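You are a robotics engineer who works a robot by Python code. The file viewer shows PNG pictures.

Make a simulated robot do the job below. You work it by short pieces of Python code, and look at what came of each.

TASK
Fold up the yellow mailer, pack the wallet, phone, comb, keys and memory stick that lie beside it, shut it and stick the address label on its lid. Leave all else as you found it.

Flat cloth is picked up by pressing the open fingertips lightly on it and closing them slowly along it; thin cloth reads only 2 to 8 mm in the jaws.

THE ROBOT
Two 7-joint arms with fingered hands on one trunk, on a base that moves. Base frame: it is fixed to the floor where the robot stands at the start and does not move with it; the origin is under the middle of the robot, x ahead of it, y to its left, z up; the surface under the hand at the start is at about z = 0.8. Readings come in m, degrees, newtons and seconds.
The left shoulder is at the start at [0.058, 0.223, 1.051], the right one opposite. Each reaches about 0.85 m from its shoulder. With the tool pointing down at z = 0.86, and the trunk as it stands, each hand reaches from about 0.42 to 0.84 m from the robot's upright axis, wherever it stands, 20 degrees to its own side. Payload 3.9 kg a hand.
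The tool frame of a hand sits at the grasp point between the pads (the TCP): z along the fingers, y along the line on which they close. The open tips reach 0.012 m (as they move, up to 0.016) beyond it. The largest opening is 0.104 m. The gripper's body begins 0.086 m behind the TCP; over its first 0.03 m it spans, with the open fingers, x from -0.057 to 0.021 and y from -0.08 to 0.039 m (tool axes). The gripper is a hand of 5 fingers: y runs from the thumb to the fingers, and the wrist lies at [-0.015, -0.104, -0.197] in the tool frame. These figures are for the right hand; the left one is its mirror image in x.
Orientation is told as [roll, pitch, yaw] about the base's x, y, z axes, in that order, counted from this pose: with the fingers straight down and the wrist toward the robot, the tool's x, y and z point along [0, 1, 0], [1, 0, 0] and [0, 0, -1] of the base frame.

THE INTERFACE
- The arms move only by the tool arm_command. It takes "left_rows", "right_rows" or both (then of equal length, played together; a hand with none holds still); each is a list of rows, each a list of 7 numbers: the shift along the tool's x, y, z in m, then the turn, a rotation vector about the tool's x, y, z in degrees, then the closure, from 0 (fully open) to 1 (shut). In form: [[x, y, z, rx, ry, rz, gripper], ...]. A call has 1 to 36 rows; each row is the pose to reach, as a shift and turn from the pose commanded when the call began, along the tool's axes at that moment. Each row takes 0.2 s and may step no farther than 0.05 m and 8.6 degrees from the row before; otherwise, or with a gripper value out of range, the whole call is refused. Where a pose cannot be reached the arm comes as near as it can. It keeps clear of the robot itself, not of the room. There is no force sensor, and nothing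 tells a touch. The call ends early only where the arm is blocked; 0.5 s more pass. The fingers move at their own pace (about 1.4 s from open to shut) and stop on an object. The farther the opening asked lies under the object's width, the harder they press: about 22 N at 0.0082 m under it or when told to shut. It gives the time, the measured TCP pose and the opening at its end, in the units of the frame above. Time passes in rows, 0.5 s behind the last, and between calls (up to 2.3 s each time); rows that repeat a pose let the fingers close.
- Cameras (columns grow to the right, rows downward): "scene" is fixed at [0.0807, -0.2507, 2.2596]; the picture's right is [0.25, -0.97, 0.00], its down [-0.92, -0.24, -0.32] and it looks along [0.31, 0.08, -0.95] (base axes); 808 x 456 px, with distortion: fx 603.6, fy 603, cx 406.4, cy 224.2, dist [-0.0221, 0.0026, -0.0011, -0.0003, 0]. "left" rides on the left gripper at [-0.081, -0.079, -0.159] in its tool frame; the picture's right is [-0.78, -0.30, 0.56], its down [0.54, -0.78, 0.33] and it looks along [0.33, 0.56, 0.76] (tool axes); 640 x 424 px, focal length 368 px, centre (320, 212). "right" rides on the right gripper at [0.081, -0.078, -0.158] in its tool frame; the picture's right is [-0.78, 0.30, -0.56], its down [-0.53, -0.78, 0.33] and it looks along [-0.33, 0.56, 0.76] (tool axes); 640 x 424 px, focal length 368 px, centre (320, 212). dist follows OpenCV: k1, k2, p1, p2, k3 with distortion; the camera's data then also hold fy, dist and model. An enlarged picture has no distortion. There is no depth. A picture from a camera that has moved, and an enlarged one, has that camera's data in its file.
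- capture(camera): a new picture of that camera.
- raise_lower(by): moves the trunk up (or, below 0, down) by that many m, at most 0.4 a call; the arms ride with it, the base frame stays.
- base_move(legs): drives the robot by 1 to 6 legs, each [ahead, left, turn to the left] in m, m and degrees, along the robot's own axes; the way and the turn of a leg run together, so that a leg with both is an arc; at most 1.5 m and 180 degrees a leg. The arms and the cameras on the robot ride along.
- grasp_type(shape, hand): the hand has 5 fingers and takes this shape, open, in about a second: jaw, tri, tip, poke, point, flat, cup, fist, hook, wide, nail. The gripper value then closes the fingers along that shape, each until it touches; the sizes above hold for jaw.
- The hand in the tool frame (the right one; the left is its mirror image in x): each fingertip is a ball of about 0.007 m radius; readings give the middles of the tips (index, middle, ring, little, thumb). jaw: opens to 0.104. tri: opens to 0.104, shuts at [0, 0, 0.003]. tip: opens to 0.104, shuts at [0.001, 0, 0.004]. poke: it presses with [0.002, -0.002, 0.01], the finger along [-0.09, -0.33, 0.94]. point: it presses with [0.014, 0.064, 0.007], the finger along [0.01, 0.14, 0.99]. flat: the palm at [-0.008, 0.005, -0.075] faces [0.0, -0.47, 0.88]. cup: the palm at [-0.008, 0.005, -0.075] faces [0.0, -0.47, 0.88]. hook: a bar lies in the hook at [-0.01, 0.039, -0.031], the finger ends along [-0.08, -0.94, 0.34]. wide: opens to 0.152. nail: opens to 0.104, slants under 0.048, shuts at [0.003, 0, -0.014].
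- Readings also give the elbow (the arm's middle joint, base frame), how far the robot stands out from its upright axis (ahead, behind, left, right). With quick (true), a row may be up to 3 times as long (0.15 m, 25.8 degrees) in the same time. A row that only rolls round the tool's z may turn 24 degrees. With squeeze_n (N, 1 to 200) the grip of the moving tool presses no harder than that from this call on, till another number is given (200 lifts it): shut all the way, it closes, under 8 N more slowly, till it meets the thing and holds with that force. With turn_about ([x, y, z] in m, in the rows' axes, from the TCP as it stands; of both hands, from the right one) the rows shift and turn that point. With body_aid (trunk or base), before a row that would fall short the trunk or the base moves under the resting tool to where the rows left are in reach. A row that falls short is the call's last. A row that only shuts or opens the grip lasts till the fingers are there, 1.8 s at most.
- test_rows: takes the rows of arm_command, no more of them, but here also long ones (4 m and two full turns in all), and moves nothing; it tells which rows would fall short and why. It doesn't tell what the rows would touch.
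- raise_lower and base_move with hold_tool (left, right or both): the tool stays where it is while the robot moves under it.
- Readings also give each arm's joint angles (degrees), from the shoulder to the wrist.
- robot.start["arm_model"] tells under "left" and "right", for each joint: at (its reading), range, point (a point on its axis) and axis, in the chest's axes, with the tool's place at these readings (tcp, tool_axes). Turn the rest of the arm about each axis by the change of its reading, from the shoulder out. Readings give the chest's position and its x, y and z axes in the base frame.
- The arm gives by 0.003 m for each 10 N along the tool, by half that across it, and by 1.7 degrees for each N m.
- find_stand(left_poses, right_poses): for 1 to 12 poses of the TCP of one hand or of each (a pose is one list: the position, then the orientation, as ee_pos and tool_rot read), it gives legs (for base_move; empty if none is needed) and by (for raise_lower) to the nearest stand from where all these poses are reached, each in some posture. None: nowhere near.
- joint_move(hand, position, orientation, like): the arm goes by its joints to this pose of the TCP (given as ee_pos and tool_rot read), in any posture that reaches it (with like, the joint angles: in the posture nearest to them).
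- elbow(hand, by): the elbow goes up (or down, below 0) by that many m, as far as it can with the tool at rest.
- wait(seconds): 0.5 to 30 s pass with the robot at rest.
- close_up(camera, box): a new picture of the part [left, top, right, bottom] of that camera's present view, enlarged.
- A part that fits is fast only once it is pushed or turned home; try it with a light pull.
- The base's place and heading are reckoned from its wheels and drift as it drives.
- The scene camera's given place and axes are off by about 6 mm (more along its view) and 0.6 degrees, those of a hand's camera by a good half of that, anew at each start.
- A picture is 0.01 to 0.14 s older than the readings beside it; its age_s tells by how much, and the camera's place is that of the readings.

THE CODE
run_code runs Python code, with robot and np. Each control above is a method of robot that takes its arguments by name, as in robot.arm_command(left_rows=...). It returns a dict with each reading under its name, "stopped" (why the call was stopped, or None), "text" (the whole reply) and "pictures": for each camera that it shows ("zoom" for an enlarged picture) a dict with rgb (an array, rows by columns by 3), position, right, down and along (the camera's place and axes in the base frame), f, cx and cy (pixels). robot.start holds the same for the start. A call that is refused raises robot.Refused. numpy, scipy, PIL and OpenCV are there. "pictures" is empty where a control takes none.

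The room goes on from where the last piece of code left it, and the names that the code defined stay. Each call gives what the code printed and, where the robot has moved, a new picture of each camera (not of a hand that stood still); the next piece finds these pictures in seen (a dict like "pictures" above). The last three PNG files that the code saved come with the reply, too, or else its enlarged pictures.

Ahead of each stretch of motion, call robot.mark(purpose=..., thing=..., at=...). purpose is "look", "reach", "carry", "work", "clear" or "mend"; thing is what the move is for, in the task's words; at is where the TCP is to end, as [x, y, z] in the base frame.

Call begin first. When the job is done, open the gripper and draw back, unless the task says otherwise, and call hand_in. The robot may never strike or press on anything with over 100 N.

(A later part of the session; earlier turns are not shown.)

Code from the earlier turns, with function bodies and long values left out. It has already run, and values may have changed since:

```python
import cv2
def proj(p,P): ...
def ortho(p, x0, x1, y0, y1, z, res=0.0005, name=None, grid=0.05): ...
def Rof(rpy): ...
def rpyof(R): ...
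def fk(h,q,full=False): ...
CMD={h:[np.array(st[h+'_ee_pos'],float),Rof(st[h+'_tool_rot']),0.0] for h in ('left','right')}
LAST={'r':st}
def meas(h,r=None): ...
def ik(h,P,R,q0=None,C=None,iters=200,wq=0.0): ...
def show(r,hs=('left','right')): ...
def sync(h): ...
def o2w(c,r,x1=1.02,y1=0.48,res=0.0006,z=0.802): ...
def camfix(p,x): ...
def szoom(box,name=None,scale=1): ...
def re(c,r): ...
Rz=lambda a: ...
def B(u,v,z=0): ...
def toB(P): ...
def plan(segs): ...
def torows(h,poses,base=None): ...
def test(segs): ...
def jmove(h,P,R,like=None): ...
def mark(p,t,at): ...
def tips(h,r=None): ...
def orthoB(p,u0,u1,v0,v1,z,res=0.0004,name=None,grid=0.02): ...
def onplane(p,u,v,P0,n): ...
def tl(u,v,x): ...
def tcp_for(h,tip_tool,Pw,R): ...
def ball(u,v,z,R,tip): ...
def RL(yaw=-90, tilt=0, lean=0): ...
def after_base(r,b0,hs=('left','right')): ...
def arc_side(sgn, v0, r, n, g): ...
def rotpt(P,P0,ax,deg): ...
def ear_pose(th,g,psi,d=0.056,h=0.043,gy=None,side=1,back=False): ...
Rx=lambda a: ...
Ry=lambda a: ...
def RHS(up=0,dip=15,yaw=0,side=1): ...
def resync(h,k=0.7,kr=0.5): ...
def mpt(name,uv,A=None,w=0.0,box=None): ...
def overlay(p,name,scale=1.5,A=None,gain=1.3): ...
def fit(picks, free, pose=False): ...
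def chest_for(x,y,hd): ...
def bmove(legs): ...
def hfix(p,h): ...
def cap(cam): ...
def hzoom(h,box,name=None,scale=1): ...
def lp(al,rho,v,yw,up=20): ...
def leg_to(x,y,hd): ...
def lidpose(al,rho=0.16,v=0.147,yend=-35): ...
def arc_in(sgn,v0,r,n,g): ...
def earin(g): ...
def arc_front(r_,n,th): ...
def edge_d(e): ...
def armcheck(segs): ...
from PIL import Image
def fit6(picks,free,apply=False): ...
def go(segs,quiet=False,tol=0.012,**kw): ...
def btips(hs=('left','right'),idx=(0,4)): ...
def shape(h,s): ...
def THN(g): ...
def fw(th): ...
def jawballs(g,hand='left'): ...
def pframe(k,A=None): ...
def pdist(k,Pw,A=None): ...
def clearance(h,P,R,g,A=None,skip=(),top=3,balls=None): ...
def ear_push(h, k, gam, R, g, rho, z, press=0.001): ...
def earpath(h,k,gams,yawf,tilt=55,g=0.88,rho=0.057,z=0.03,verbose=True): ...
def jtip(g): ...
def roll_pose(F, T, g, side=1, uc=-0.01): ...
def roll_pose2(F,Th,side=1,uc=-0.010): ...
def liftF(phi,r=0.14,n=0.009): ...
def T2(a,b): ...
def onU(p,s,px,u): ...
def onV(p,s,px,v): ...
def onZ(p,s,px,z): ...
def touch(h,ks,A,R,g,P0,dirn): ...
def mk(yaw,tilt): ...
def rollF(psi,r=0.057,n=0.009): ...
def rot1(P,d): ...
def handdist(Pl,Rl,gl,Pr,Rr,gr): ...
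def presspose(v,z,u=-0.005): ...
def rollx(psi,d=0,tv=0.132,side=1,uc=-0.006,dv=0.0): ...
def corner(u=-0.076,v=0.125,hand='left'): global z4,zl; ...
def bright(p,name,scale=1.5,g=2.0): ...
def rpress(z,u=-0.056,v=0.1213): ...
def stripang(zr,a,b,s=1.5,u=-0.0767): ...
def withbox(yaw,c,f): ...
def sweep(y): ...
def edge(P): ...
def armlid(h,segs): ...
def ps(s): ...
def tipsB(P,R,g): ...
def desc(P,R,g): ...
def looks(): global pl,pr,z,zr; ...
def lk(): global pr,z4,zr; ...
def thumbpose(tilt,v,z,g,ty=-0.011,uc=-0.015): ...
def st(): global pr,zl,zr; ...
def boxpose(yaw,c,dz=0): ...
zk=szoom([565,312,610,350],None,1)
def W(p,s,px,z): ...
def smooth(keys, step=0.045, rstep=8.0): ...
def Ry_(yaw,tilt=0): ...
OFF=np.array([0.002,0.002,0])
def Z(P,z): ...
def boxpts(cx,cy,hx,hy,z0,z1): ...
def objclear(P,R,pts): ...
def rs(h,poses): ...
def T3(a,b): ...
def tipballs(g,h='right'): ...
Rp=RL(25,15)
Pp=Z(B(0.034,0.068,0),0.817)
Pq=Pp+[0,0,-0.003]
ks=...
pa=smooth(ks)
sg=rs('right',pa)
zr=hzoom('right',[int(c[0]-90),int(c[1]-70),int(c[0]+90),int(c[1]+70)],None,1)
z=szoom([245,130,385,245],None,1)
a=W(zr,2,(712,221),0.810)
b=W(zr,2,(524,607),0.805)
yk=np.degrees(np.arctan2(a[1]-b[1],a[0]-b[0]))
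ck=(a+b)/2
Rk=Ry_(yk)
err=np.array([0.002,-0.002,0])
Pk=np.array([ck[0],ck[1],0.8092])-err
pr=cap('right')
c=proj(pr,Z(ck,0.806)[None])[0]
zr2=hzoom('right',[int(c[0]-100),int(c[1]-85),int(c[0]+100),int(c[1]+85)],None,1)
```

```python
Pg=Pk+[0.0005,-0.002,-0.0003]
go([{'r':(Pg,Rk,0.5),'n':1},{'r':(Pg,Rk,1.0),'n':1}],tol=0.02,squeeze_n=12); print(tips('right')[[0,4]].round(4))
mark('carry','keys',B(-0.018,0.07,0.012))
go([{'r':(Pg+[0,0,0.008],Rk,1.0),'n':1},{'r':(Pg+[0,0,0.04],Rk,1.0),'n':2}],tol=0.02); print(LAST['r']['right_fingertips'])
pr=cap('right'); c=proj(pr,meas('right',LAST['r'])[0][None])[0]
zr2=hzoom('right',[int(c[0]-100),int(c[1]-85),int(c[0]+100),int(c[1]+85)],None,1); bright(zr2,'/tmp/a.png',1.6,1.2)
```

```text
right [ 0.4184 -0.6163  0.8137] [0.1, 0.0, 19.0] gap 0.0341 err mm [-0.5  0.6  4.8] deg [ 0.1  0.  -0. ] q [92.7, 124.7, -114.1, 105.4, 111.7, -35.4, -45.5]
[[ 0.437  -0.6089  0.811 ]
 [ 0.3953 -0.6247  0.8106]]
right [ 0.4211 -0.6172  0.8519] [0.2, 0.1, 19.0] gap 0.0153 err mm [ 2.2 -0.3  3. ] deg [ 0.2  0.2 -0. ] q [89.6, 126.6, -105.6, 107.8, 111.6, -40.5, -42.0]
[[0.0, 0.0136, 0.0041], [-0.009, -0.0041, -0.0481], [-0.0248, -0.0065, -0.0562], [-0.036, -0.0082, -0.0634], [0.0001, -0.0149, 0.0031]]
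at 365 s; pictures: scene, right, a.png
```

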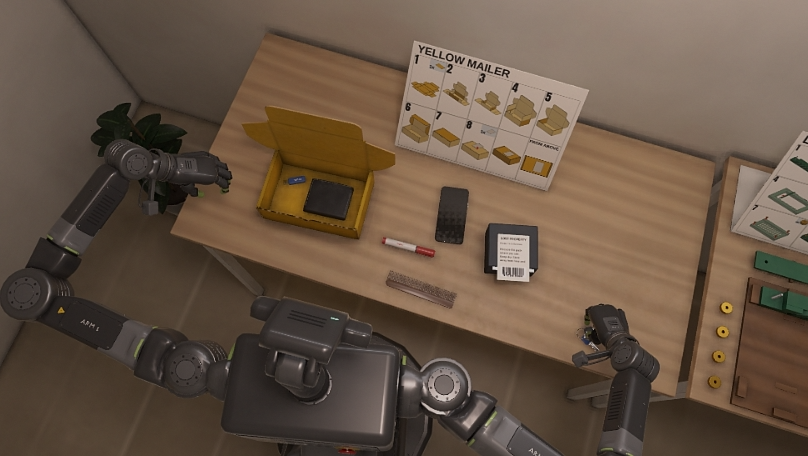

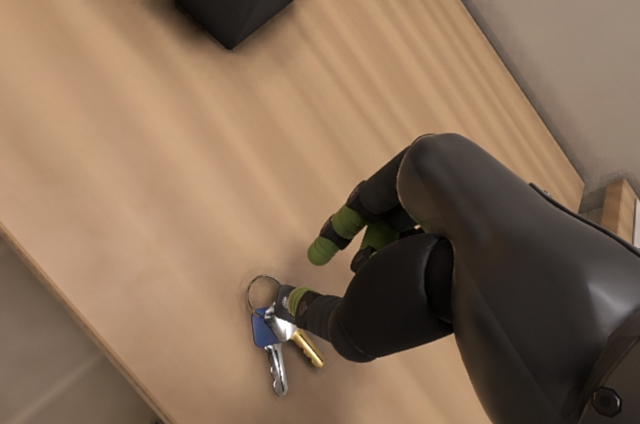

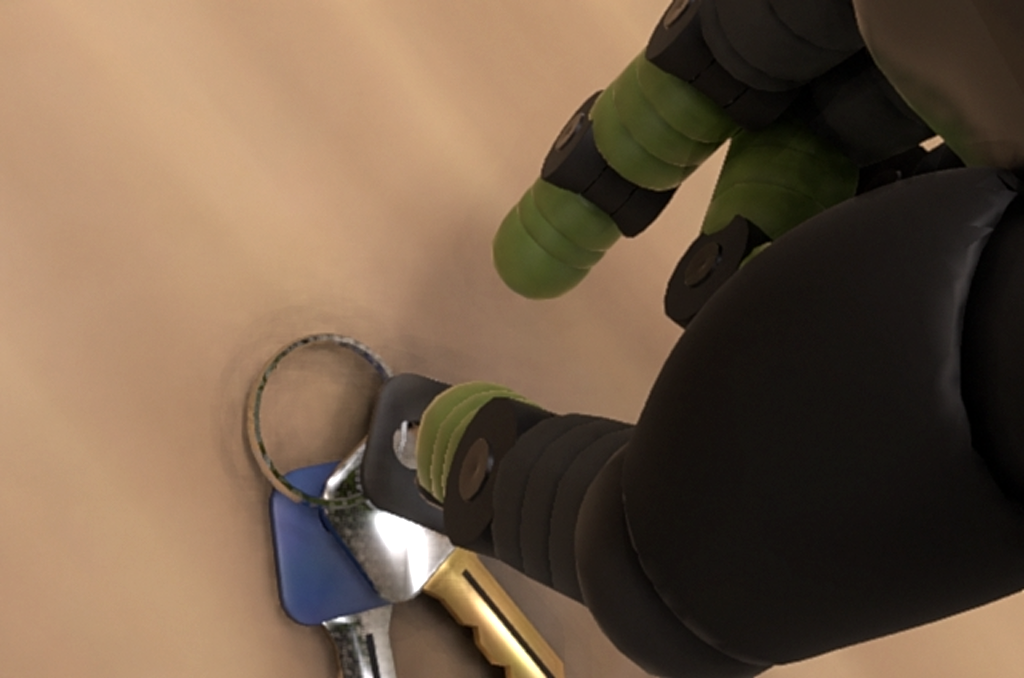

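```python
zr3=hzoom('right',[215,262,365,405],None,1); bright(zr3,'/tmp/a.png',2,1.2)
zk2=szoom([568,320,612,358],None,1); bright(zk2,'/tmp/b.png',1.5,1.3)
K0={n:W(zr,2,px,zz) for n,px,zz in [('ring',(490,335),0.8075),('gold',(922,578),0.807),('bluec',(540,616),0.805),('blk',(968,318),0.81),('goldedge',(927,547),0.807),('blkedge',(945,347),0.81),('root',(745,420),0.807)]}
print(K0)
```

```text
{'ring': array([ 0.4149, -0.6016,  0.8075]), 'gold': array([ 0.4331, -0.6552,  0.807 ]), 'bluec': array([ 0.3999, -0.6259,  0.805 ]), 'blk': array([ 0.4581, -0.6393,  0.81  ]), 'goldedge': array([ 0.4361, -0.6535,  0.807 ]), 'blkedge': array([ 0.4531, -0.6394,  0.81  ]), 'root': array([ 0.4299, -0.628 ,  0.807 ])}
at 366 s; pictures: a.png, b.png
```

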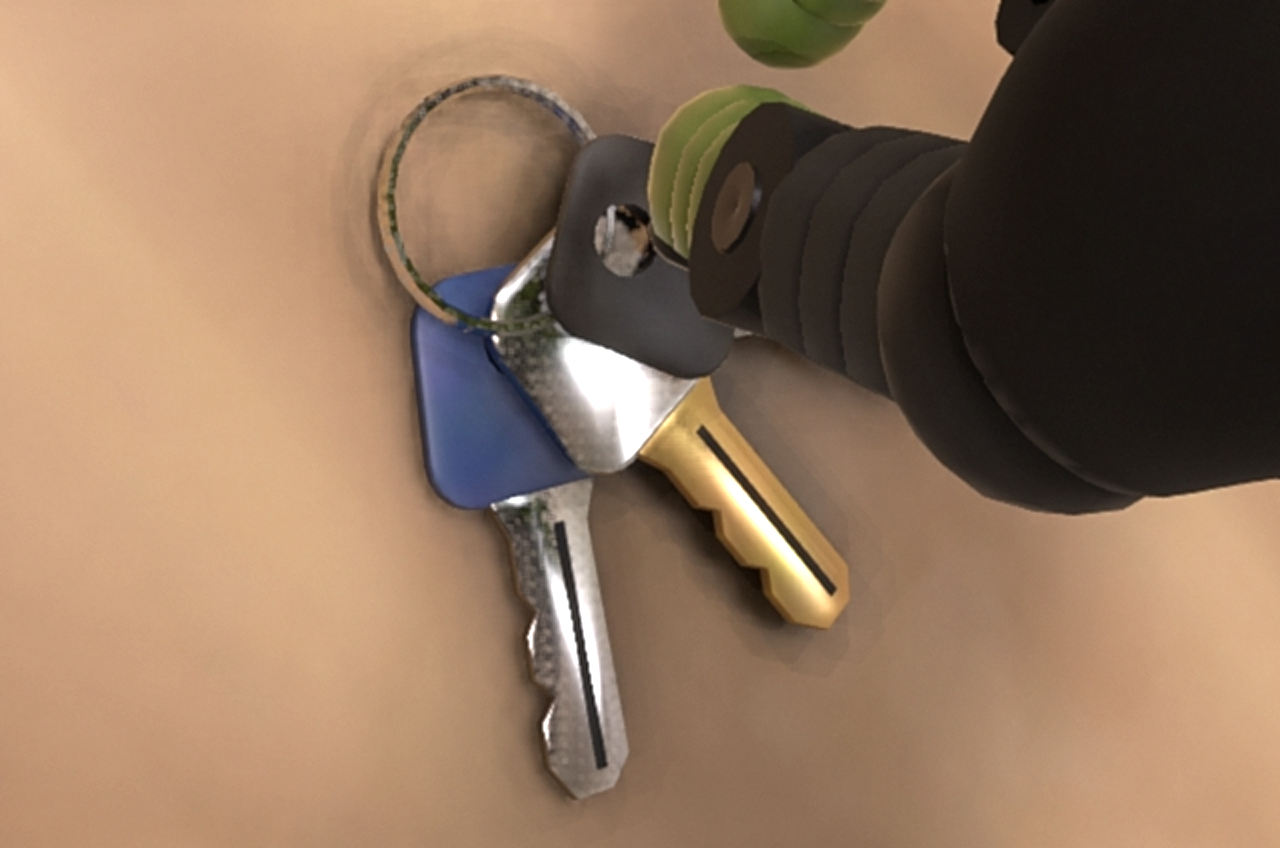

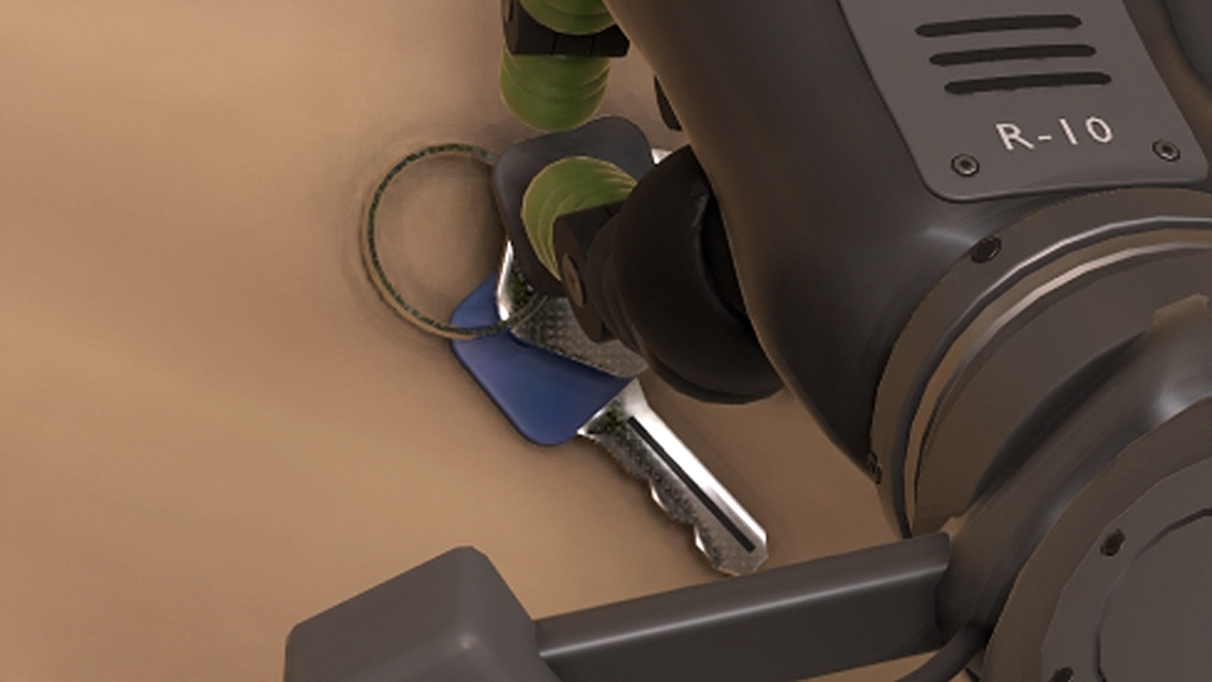

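```python
K1={n:W(zr3,2,px,zz) for n,px,zz in [('ring',(495,202),0.8075),('gold',(838,610),0.807),('bluec',(462,506),0.805)]}
A0=np.array([K0[n][:2] for n in K1]); A1=np.array([K1[n][:2] for n in K1]); m0,m1=A0.mean(0),A1.mean(0)
H=(A0-m0).T@(A1-m1); th=np.degrees(np.arctan2(H[0,1]-H[1,0],H[0,0]+H[1,1])); R2=Rz(th)[:2,:2]
kt=lambda p: R2@(np.array(p[:2])-m0)+m1
print(th,(np.array([kt(p) for p in A0])-A1).round(4))
ringc=kt(K0['ring']); mouth=kt((K0['goldedge']+K0['blkedge'])/2); d=(mouth-ringc)/np.linalg.norm(mouth-ringc)
yk2=np.degrees(np.arctan2(-d[1],-d[0])); ck=ringc+0.013*d; print(ringc,mouth,yk2,ck)
Rk=Ry_(yk2); Pk=np.array([ck[0],ck[1],0.8088])
sg=[{'r':(Z(Pk,0.835),Rk,0.2)}]; test(sg+[{'r':(Pk,Rk,0.2)}]); armcheck(sg+[{'r':(Pk,Rk,0.2)}])
```

```text
-20.481644247757064 [[-0.0001 -0.0002]
 [ 0.0002 -0.0002]
 [-0.0001  0.0004]]
[ 0.4147 -0.6157] [ 0.4268 -0.6681] 103.03117471910146 [ 0.4177 -0.6284]
12 rows: every row is in reach
right fingertips at the last pose, as now bent (base frame): [[0.416, -0.62, 0.807], [0.429, -0.631, 0.858], [0.445, -0.63, 0.867], [0.456, -0.629, 0.873], [0.421, -0.638, 0.808]]
right clearance 0.204 (11, array([ 0.456, -0.727,  1.006])) ik err 0.0001 elbow range 74.0 104.0
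at 366 s; pictures: scene, right
```

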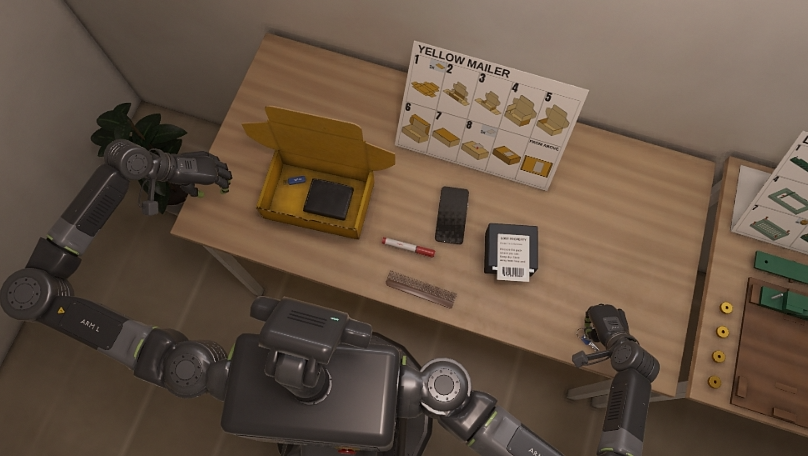

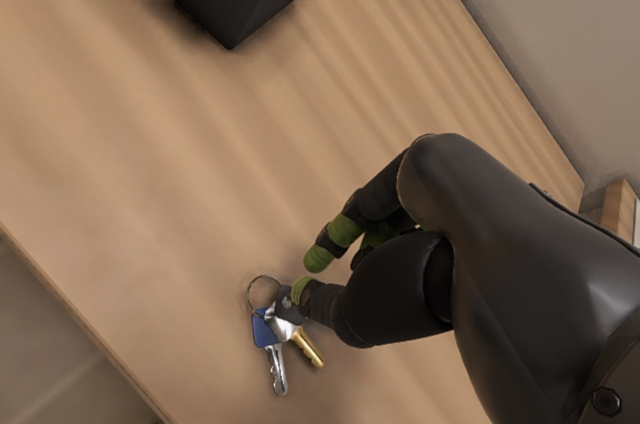

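```python
mark('mend','keys',Pk)
go([{'r':(Z(Pk,0.828),Rk,0.2),'n':7,'w':14}] if False else [{'r':(Z(Pk,0.828),Rk,0.2)}],tol=0.02)
e=meas('right',LAST['r'])[0]-CMD['right'][0]; e[2]=0
pr=cap('right'); c=proj(pr,Z(ck,0.806)[None])[0]
zr2=hzoom('right',[int(c[0]-110),int(c[1]-100),int(c[0]+110),int(c[1]+100)],None,1)
im=cv2.resize(zr2['rgb'],None,fx=2,fy=2,interpolation=cv2.INTER_CUBIC)
T=tips('right')
for X in [Z(T[0],0.808),Z(T[4],0.808),Z(ringc,0.8075),Z(mouth,0.808)]:
    p_=proj(zr2,X[None])[0]*2; cv2.drawMarker(im,(int(p_[0]),int(p_[1])),(0,255,255),cv2.MARKER_CROSS,20,2)
Image.fromarray(im).save('/tmp/a.png'); print(T[[0,4]].round(4))
```

```text
right [ 0.4206 -0.6295  0.8304] [-0.1, -0.1, 102.9] gap 0.0842 err mm [ 2.9 -1.1  2.4] deg [ 0.1 -0.1 -0.1] q [100.5, 101.8, -115.6, 75.9, 125.5, -90.9, -124.0]
[[ 0.4092 -0.583   0.8269]
 [ 0.4326 -0.6759  0.8267]]
at 369 s; pictures: scene, right, a.png
```

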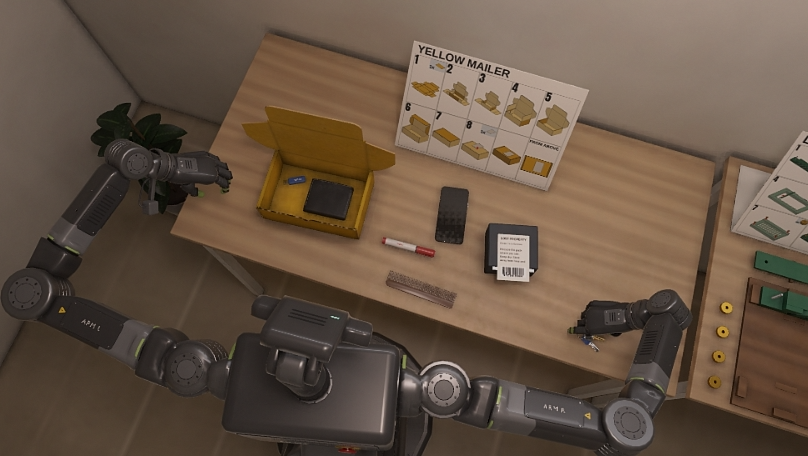

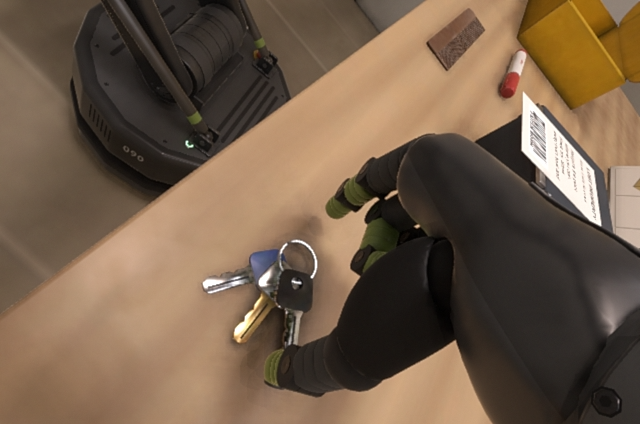

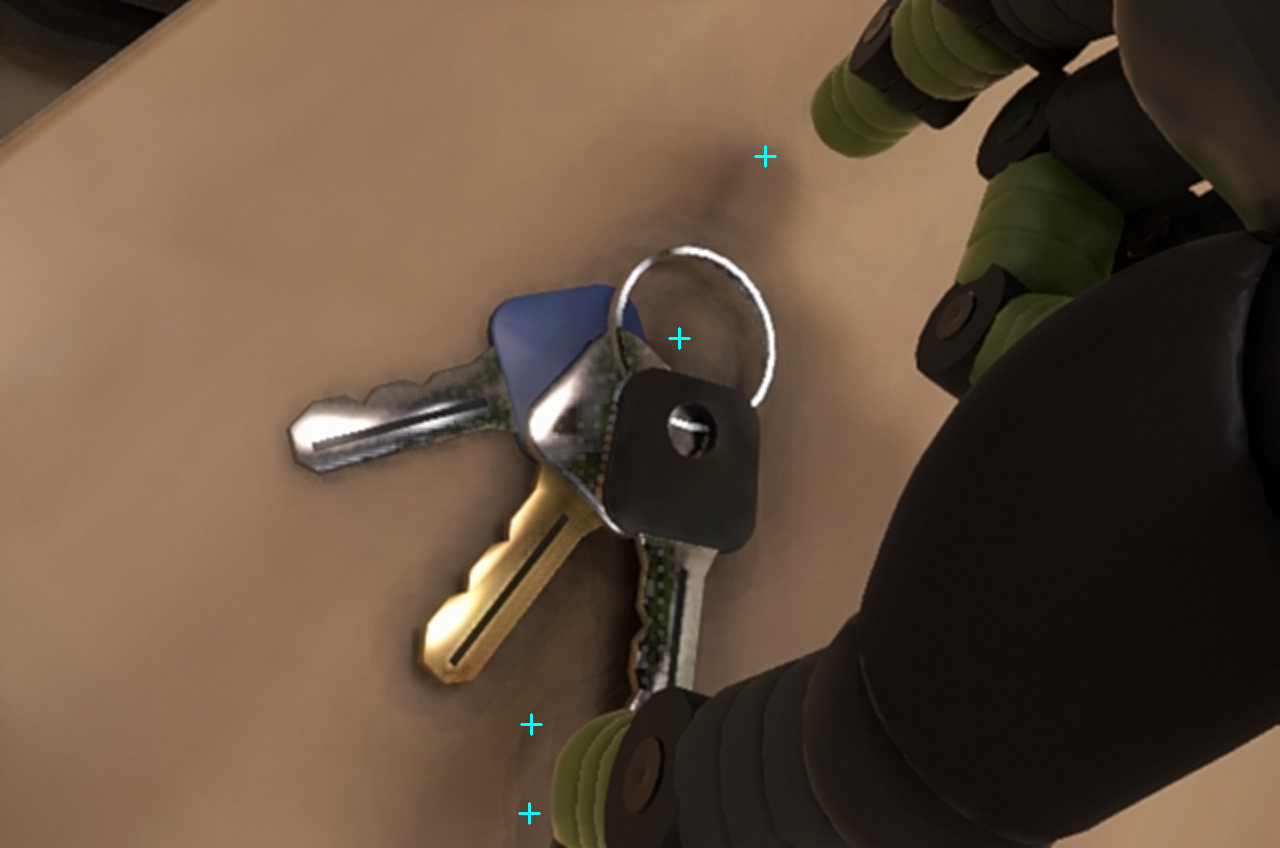

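```python
Pg=Pk+[-0.001,0.001,0]
go([{'r':(Pg,Rk,0.2),'n':2},{'r':(Pg+[0,0,-0.0005],Rk,0.42),'n':3},{'r':(Pg+[0,0,-0.0005],Rk,1.0),'n':1}],tol=0.02,squeeze_n=10); print(tips('right')[[0,4]].round(4))
pr=cap('right'); c=proj(pr,Z(ck,0.806)[None])[0]
zr2=hzoom('right',[int(c[0]-110),int(c[1]-100),int(c[0]+110),int(c[1]+100)],None,1); bright(zr2,'/tmp/a.png',1.6,1.2)
```

```text
right [ 0.4184 -0.6274  0.8134] [-0.1, 0.0, 102.9] gap 0.0379 err mm [1.7 0.  5.1] deg [ 0.  -0.1 -0.1] q [99.3, 100.5, -118.6, 74.9, 127.3, -87.7, -126.0]
[[ 0.4133 -0.6028  0.8097]
 [ 0.4246 -0.6548  0.8104]]
at 372 s; pictures: scene, right, a.png
```

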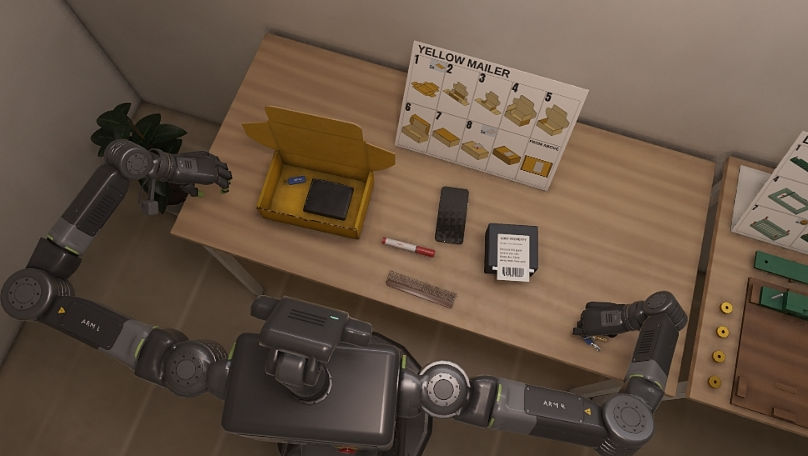

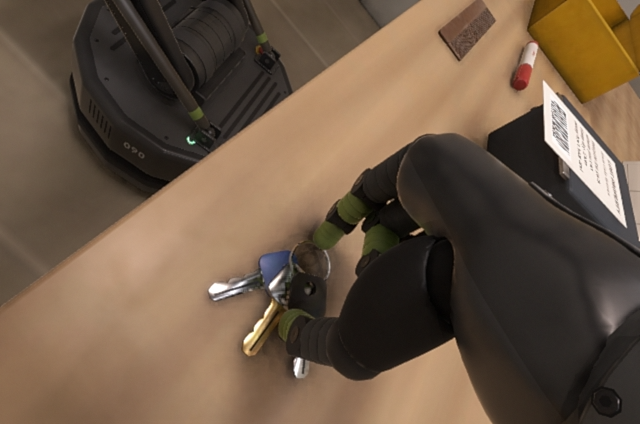

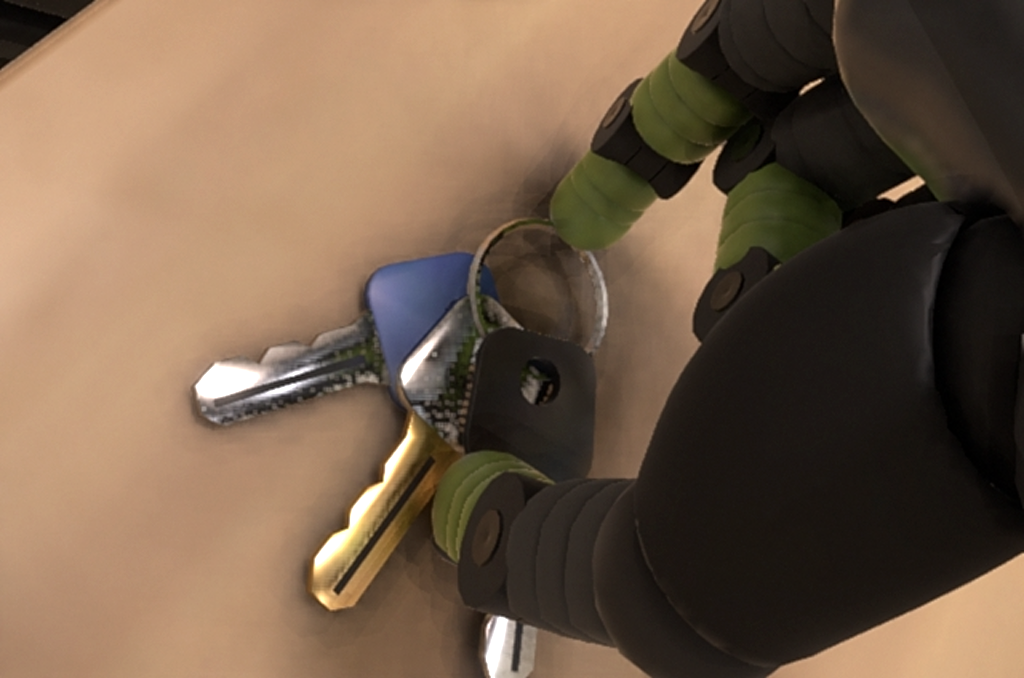

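```python
mark('carry','keys',B(-0.018,0.07,0.012))
go([{'r':(Pg+[0,0,0.008],Rk,1.0),'n':2},{'r':(Pg+[0,0,0.035],Rk,1.0),'n':2}],tol=0.02); print(LAST['r']['right_fingertips'])
pr=cap('right'); c=proj(pr,meas('right',LAST['r'])[0][None])[0]
zr2=hzoom('right',[int(c[0]-110),int(c[1]-100),int(c[0]+110),int(c[1]+100)],None,1); bright(zr2,'/tmp/a.png',1.6,1.2)
```

```text
right [ 0.4201 -0.6288  0.8466] [-0.1, 0.0, 102.8] gap 0.0152 err mm [ 3.4 -1.4  2.8] deg [ 0.  -0.1 -0.2] q [100.0, 102.7, -111.7, 77.2, 124.5, -93.3, -121.7]
[[0.0, 0.0155, 0.0054], [-0.0082, -0.003, -0.0468], [-0.0257, -0.0074, -0.0553], [-0.0362, -0.0079, -0.0612], [0.0, -0.0165, 0.0035]]
at 373 s; pictures: scene, right, a.png
```

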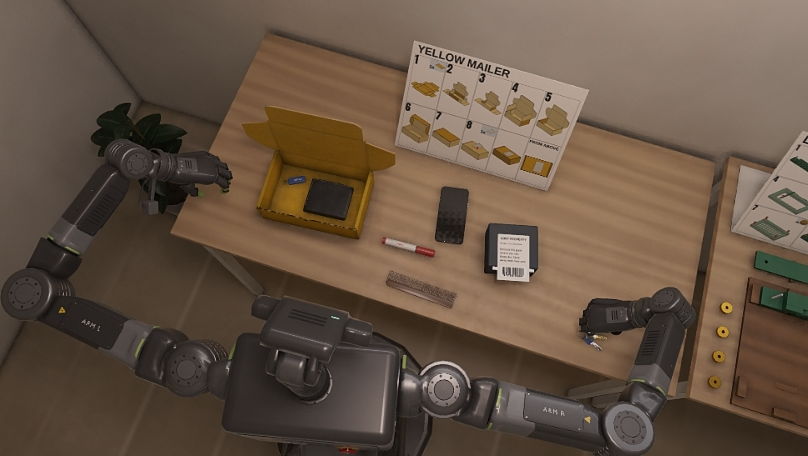

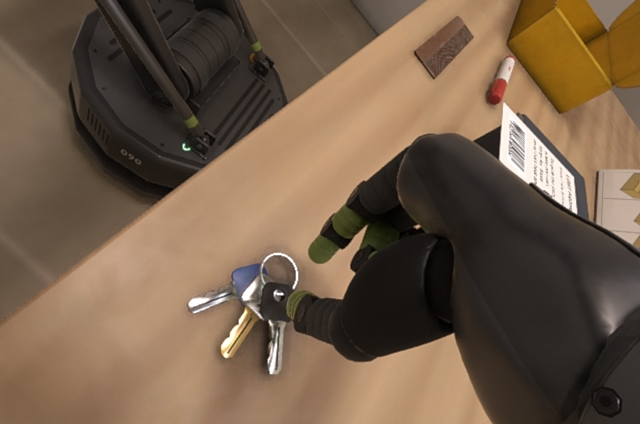

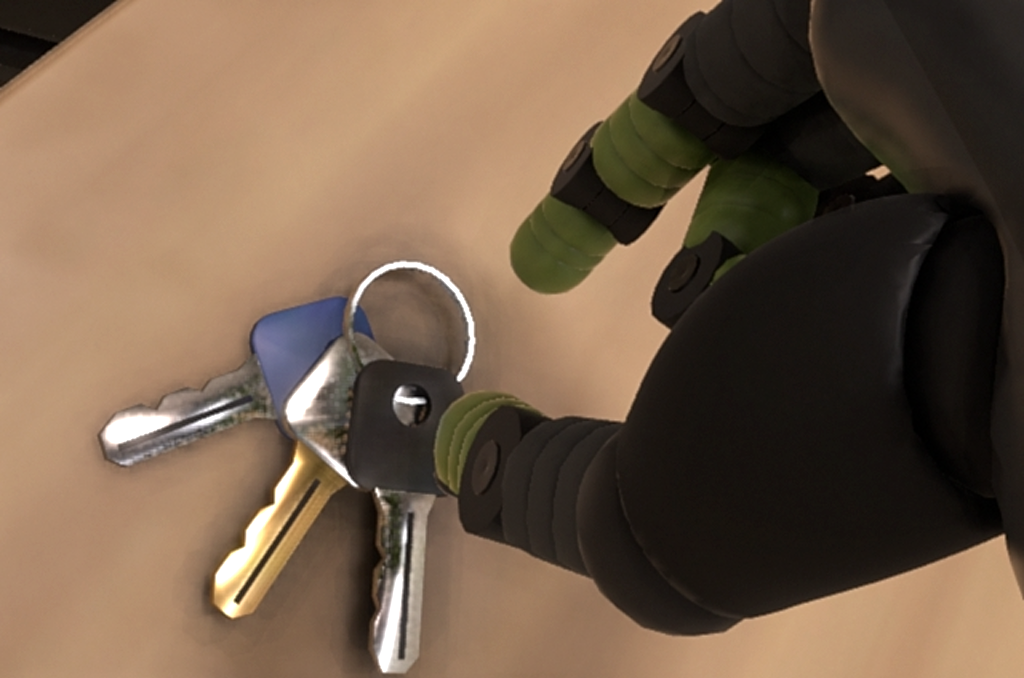

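```python
zr4=hzoom('right',[180,245,330,385],None,1); bright(zr4,'/tmp/a.png',2.2,1.2)
zk2=szoom([576,328,610,356],None,1); bright(zk2,'/tmp/b.png',1.8,1.3)
print(LAST['r']['text'][:900])
```

```text
t: 373.2
left_ee_pos: [0.4754, 0.3003, 0.9811]
left_tool_rot: [0.2, 0.2, -59.5]
left_finger_gap: 0.0359
left_shape: jaw
left_fingertips: [[-0.0065, 0.0243, 0.0033], [0.0119, 0.0253, 0.0042], [0.0285, 0.0249, 0.0004], [0.0419, 0.0281, -0.0124], [-0.0003, -0.026, 0.0035]]
left_joint angles: [103.8, 75.4, -94.7, 101.4, 120.0, -68.1, -48.0]
left_elbow: [0.14, 0.4629, 1.1531]
right_ee_pos: [0.4201, -0.6288, 0.8466]
right_tool_rot: [-0.1, 0.0, 102.8]
right_finger_gap: 0.0152
right_shape: tip
right_fingertips: [[0.0, 0.0155, 0.0054], [-0.0082, -0.003, -0.0468], [-0.0257, -0.0074, -0.0553], [-0.0362, -0.0079, -0.0612], [0.0, -0.0165, 0.0035]]
right_joint angles: [100.0, 102.7, -111.7, 77.2, 124.5, -93.3, -121.7]
right_elbow: [0.1812, -0.6327, 1.1251]
right joints allow a turn about the tool's z of: [100.0, -70.0]
trunk travel left (down, up): [-0.259, 0.132]
robot x, y, heading: [0.1089, -0.0912
at 373 s; pictures: a.png, b.png
```

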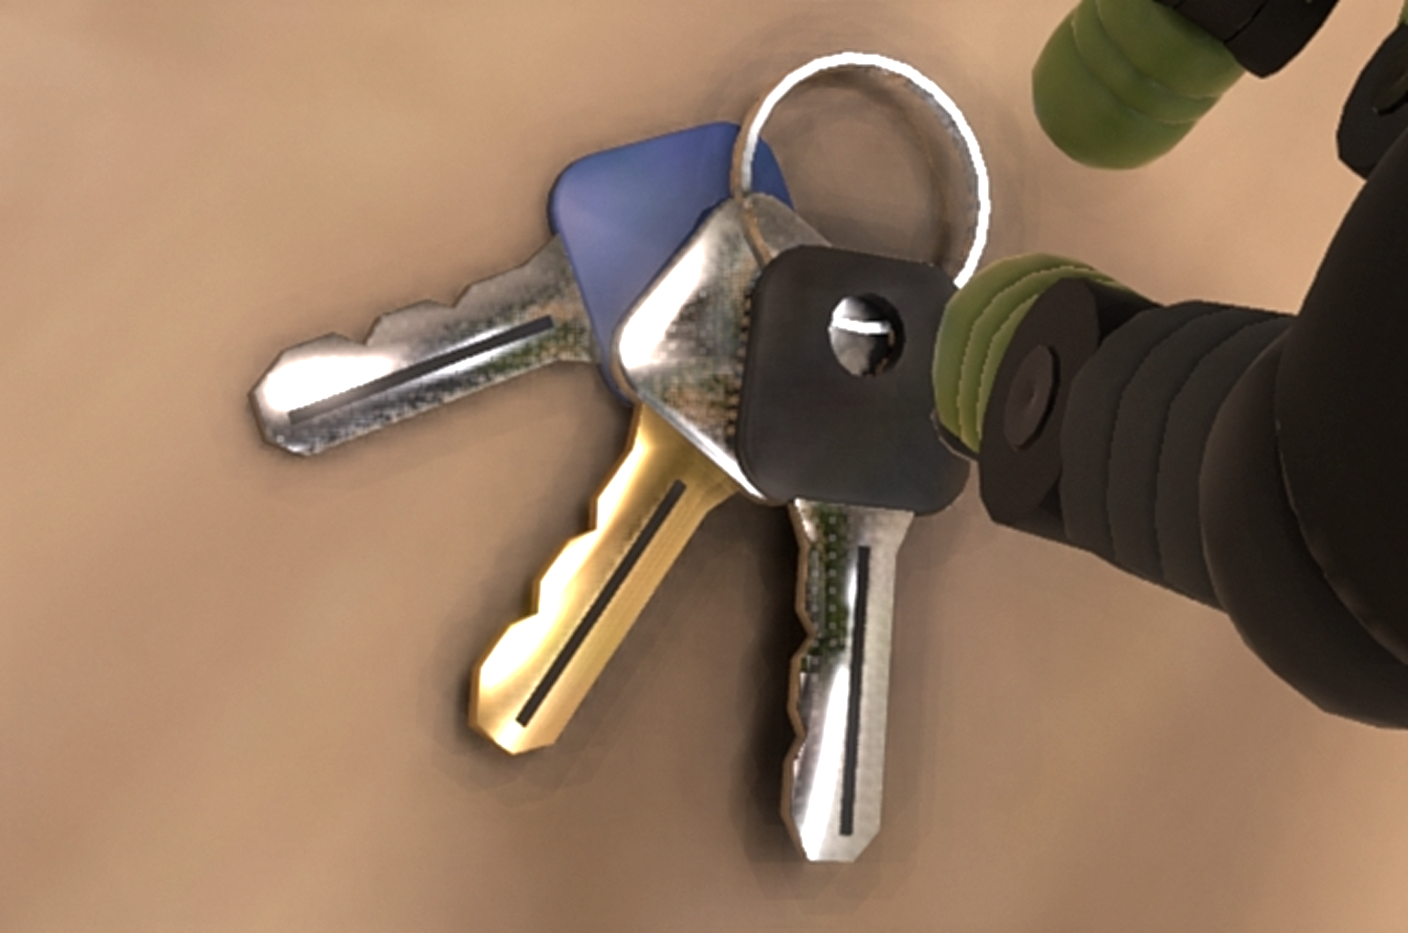

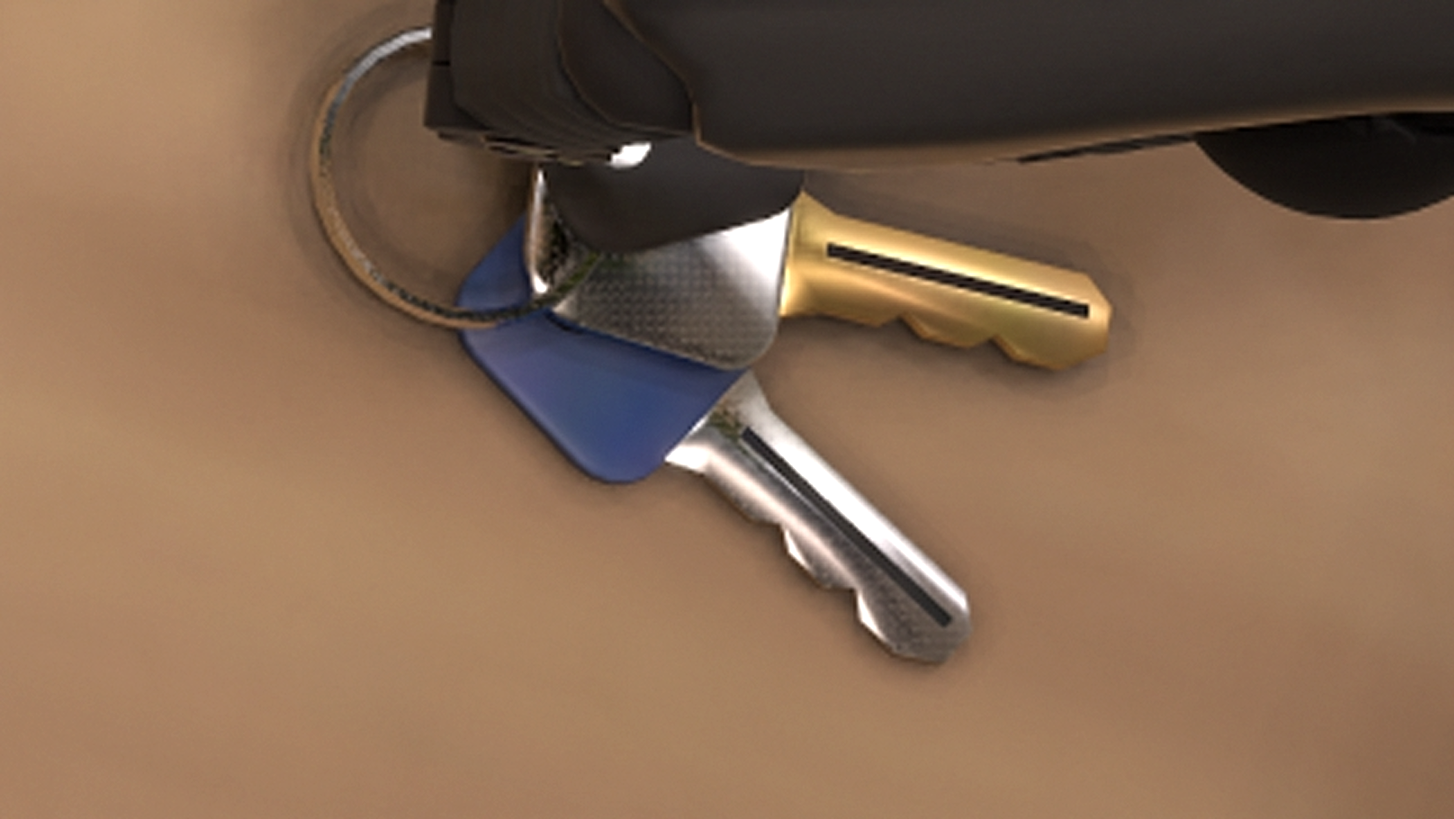

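```python
for nm_,a,b in [('blue groove tip',(291,418),(946,622)),('blue groove root',(550,322),(744,432)),('gold groove tip',(521,723),(1088,311)),('gold groove root',(682,484),(828,249)),('blue corner',(562,178),(620,479)),('silver corner',(617,352),(757,358)),('black corner',(790,252),(610,248)),('ring at blue',(745,150),(480,320))]:
    print(nm_,T3((zr4,2.2,a),(zk2,1.8,b)))
print(LAST['r']['text'][900:])
```

```text
blue groove tip (array([ 0.387 , -0.6691,  0.8148]), array([-1.6, -1. ,  0.3, -1.9]))
blue groove root (array([ 0.3985, -0.65  ,  0.8137]), array([-1.3, -0.9,  0.3, -1.5]))
gold groove tip (array([ 0.415 , -0.676 ,  0.8185]), array([-0.8, -0.7,  0.4, -1. ]))
gold groove root (array([ 0.415 , -0.6539,  0.8166]), array([-0.9, -0.7,  0.4, -1.1]))
blue corner (array([ 0.3918, -0.6403,  0.8136]), array([-1.3, -0.9,  0.3, -1.6]))
silver corner (array([ 0.4041, -0.6494,  0.8166]), array([-0.9, -0.7,  0.3, -1.1]))
black corner (array([ 0.4096, -0.6346,  0.8204]), array([-1.2, -1. ,  0.4, -1.4]))
ring at blue (array([ 0.4026, -0.6266,  0.8125]), array([-1.5, -1.1,  0.5, -1.8]))
, 10.4]
stands out: [0.499, 0.392, 0.599, 0.753]
chest position: [0.0971, -0.0905, 1.1416]
chest axes: [[0.9817, 0.1784, -0.0667], [-0.1787, 0.9839, 0.0007], [0.0657, 0.0112, 0.9978]]
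at 373 s; pictures: none, as the robot has not moved
```

```python
ringc=W(zr4,2.2,(861,184),0.806)[:2]; mouth=W(zr4,2.2,(672,790),0.808)[:2]; d=(mouth-ringc)/np.linalg.norm(mouth-ringc)
yk2=np.degrees(np.arctan2(-d[1],-d[0])); print(ringc,mouth,yk2)
Rk=Ry_(yk2); gk=0.585; yi=0.0579-gk*0.051
ck=ringc-0.0025*d+yi*d
e=np.array([0.003,-0.001,0]); Pk=np.r_[ck,0.8098]-e
mark('mend','keys',Pk)
go([{'r':(Z(Pk,0.826),Rk,gk),'n':4}],tol=0.02)
def keylook():
    global zr2,pr
    pr=cap('right'); c=proj(pr,Z(ck,0.808)[None])[0]
    zr2=hzoom('right',[int(c[0]-100),int(c[1]-90),int(c[0]+100),int(c[1]+90)],None,1)
    im=cv2.resize(zr2['rgb'],None,fx=2,fy=2,interpolation=cv2.INTER_CUBIC); T=tips('right')
    for X in [Z(T[0],0.806),Z(T[4],0.807),T[0],T[4]]:
        p_=proj(zr2,X[None])[0]*2; cv2.drawMarker(im,(int(p_[0]),int(p_[1])),(0,255,255),cv2.MARKER_CROSS,20,2)
    Image.fromarray(im).save('/tmp/a.png'); print(T[[0,4]].round(4))
keylook()
```

```text
[ 0.4167 -0.6178] [ 0.4326 -0.67  ] 106.94061523165544
right [ 0.4226 -0.6409  0.8298] [0.0, -0.1, 107.1] gap 0.0373 err mm [1.5 0.4 3.8] deg [0.1 0.  0.2] q [98.5, 99.0, -115.2, 71.6, 125.5, -93.2, -129.4]
[[ 0.4134 -0.6127  0.8262]
 [ 0.4299 -0.6689  0.8266]]
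at 375 s; pictures: scene, right, a.png
```

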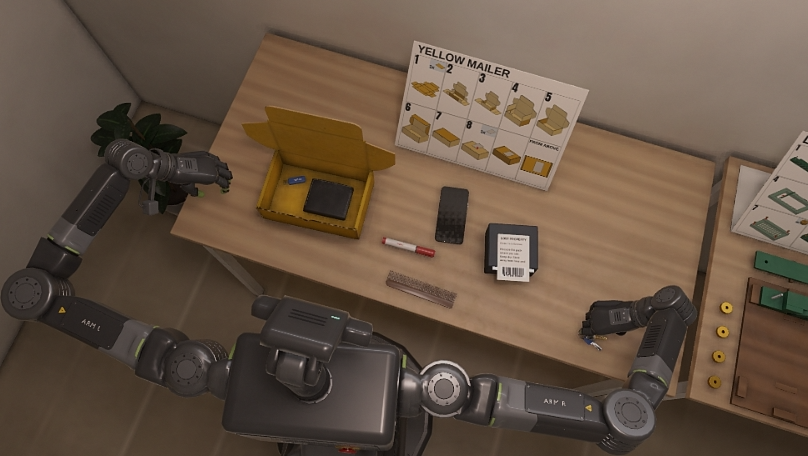

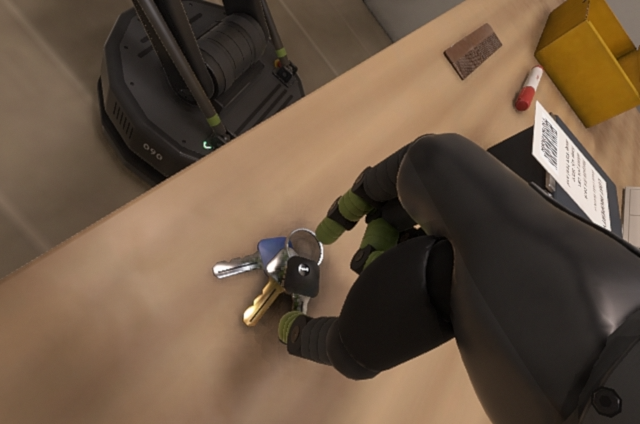

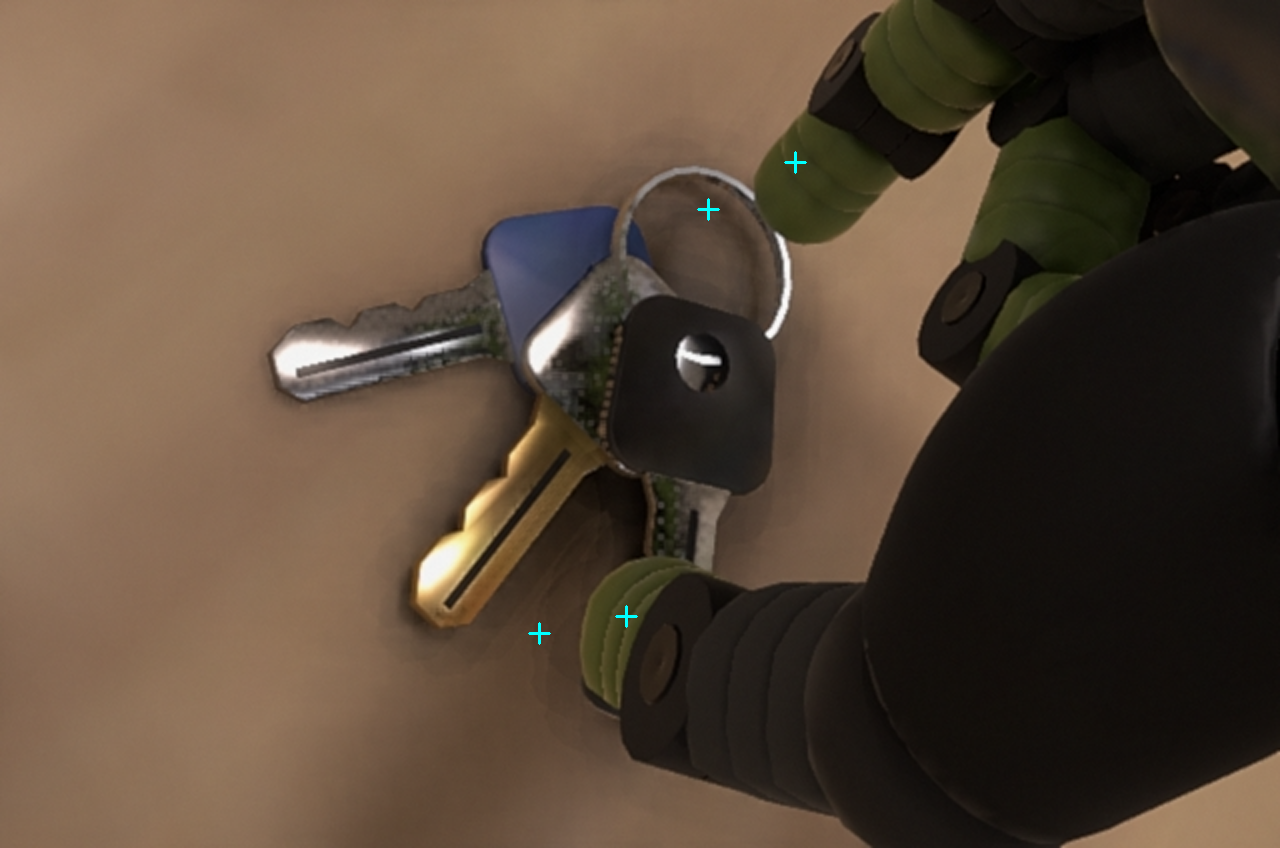

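```python
Pg=Z(Pk+np.r_[0.0015*d,0],0.8088)
go([{'r':(Pg,Rk,gk),'n':3}],tol=0.02); print(tips('right')[[0,4]].round(4))
go([{'r':(Pg,Rk,1.0),'n':1}],tol=0.02,squeeze_n=16)
keylook()
```

```text
right [ 0.4235 -0.643   0.8129] [0.1, -0.1, 107.1] gap 0.0393 err mm [ 1.9 -0.3  4.1] deg [0.1 0.1 0.2] q [97.0, 97.3, -118.1, 69.9, 127.8, -90.4, -131.9]
[[ 0.4143 -0.6148  0.8093]
 [ 0.4308 -0.671   0.8098]]
right [ 0.424  -0.6417  0.8126] [0.0, -0.2, 107.1] gap 0.0184 err mm [2.4 1.  3.8] deg [0.2 0.1 0.2] q [97.0, 97.3, -118.0, 70.0, 127.9, -90.4, -131.9]
[[ 0.4188 -0.6244  0.8076]
 [ 0.4287 -0.6587  0.8099]]
at 377 s; pictures: scene, right, a.png
```

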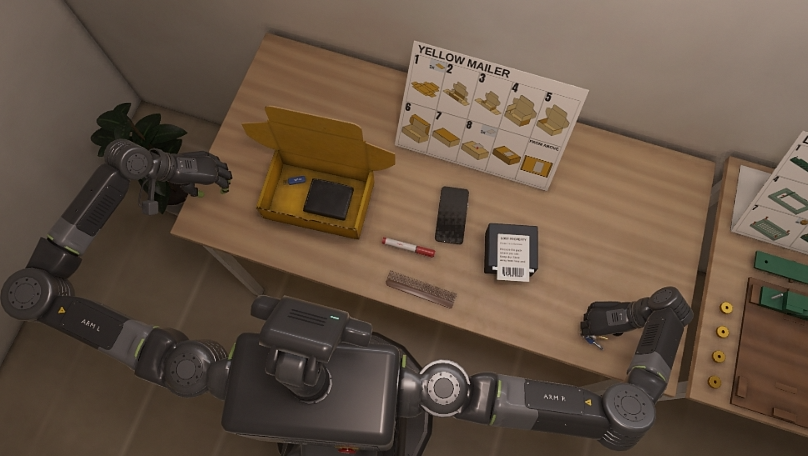

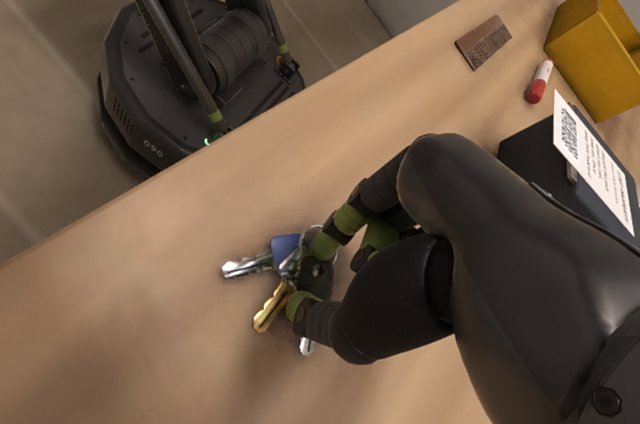

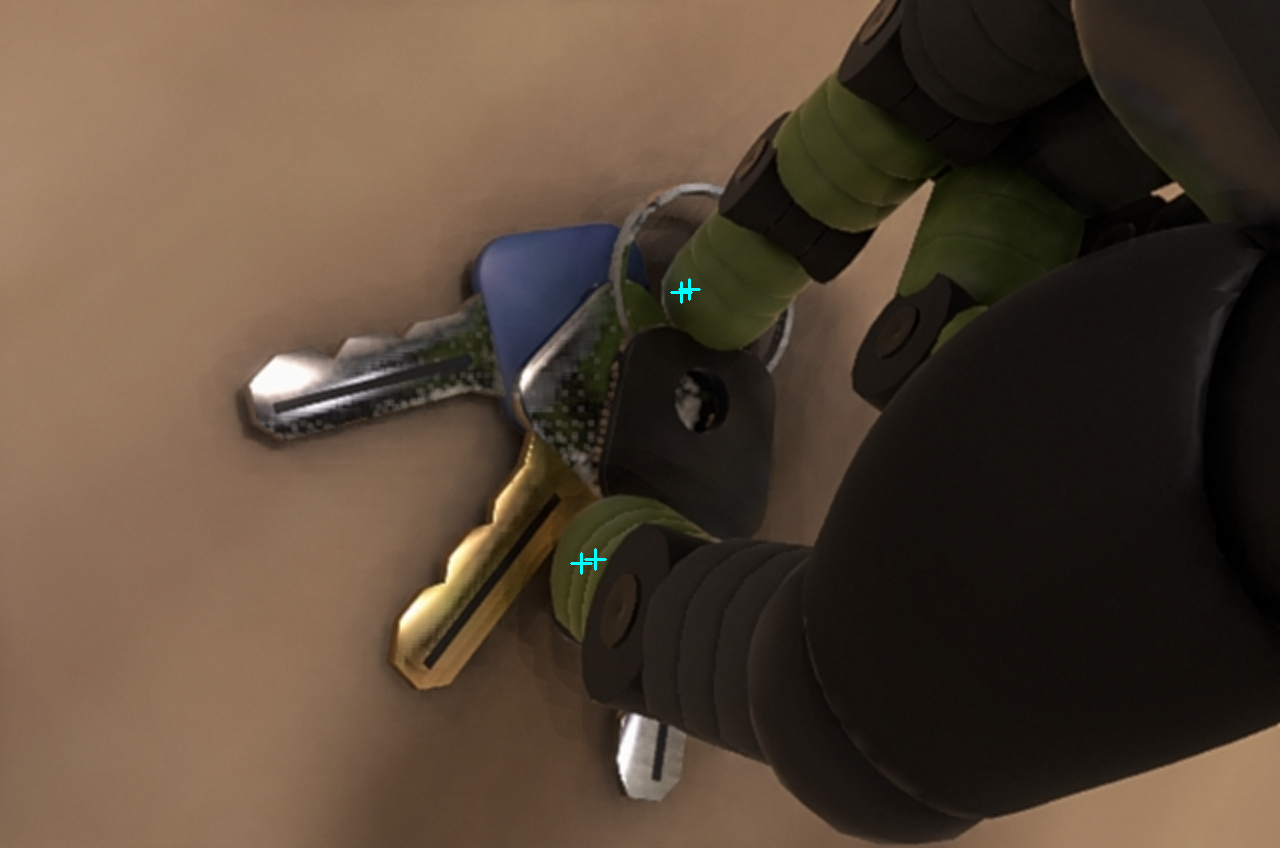

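```python
mark('carry','keys',B(-0.018,0.07,0.012))
go([{'r':(Pg+[0,0,0.008],Rk,1.0),'n':2},{'r':(Pg+[0,0,0.035],Rk,1.0),'n':2}],tol=0.02); print(LAST['r']['right_fingertips'])
pr=cap('right'); c=proj(pr,meas('right',LAST['r'])[0][None])[0]
zr2=hzoom('right',[int(c[0]-110),int(c[1]-100),int(c[0]+110),int(c[1]+100)],None,1); bright(zr2,'/tmp/a.png',1.6,1.2)
```

```text
right [ 0.4243 -0.6438  0.847 ] [0.0, 0.0, 107.0] gap 0.0031 err mm [ 2.7 -1.1  3.2] deg [0.  0.  0.1] q [98.5, 99.8, -111.3, 72.1, 124.1, -96.1, -127.6]
[[0.0012, 0.0076, 0.0041], [-0.0085, -0.0028, -0.0481], [-0.0257, -0.0074, -0.0553], [-0.0362, -0.0079, -0.0612], [-0.0003, -0.0116, 0.0029]]
at 378 s; pictures: scene, right, a.png
```

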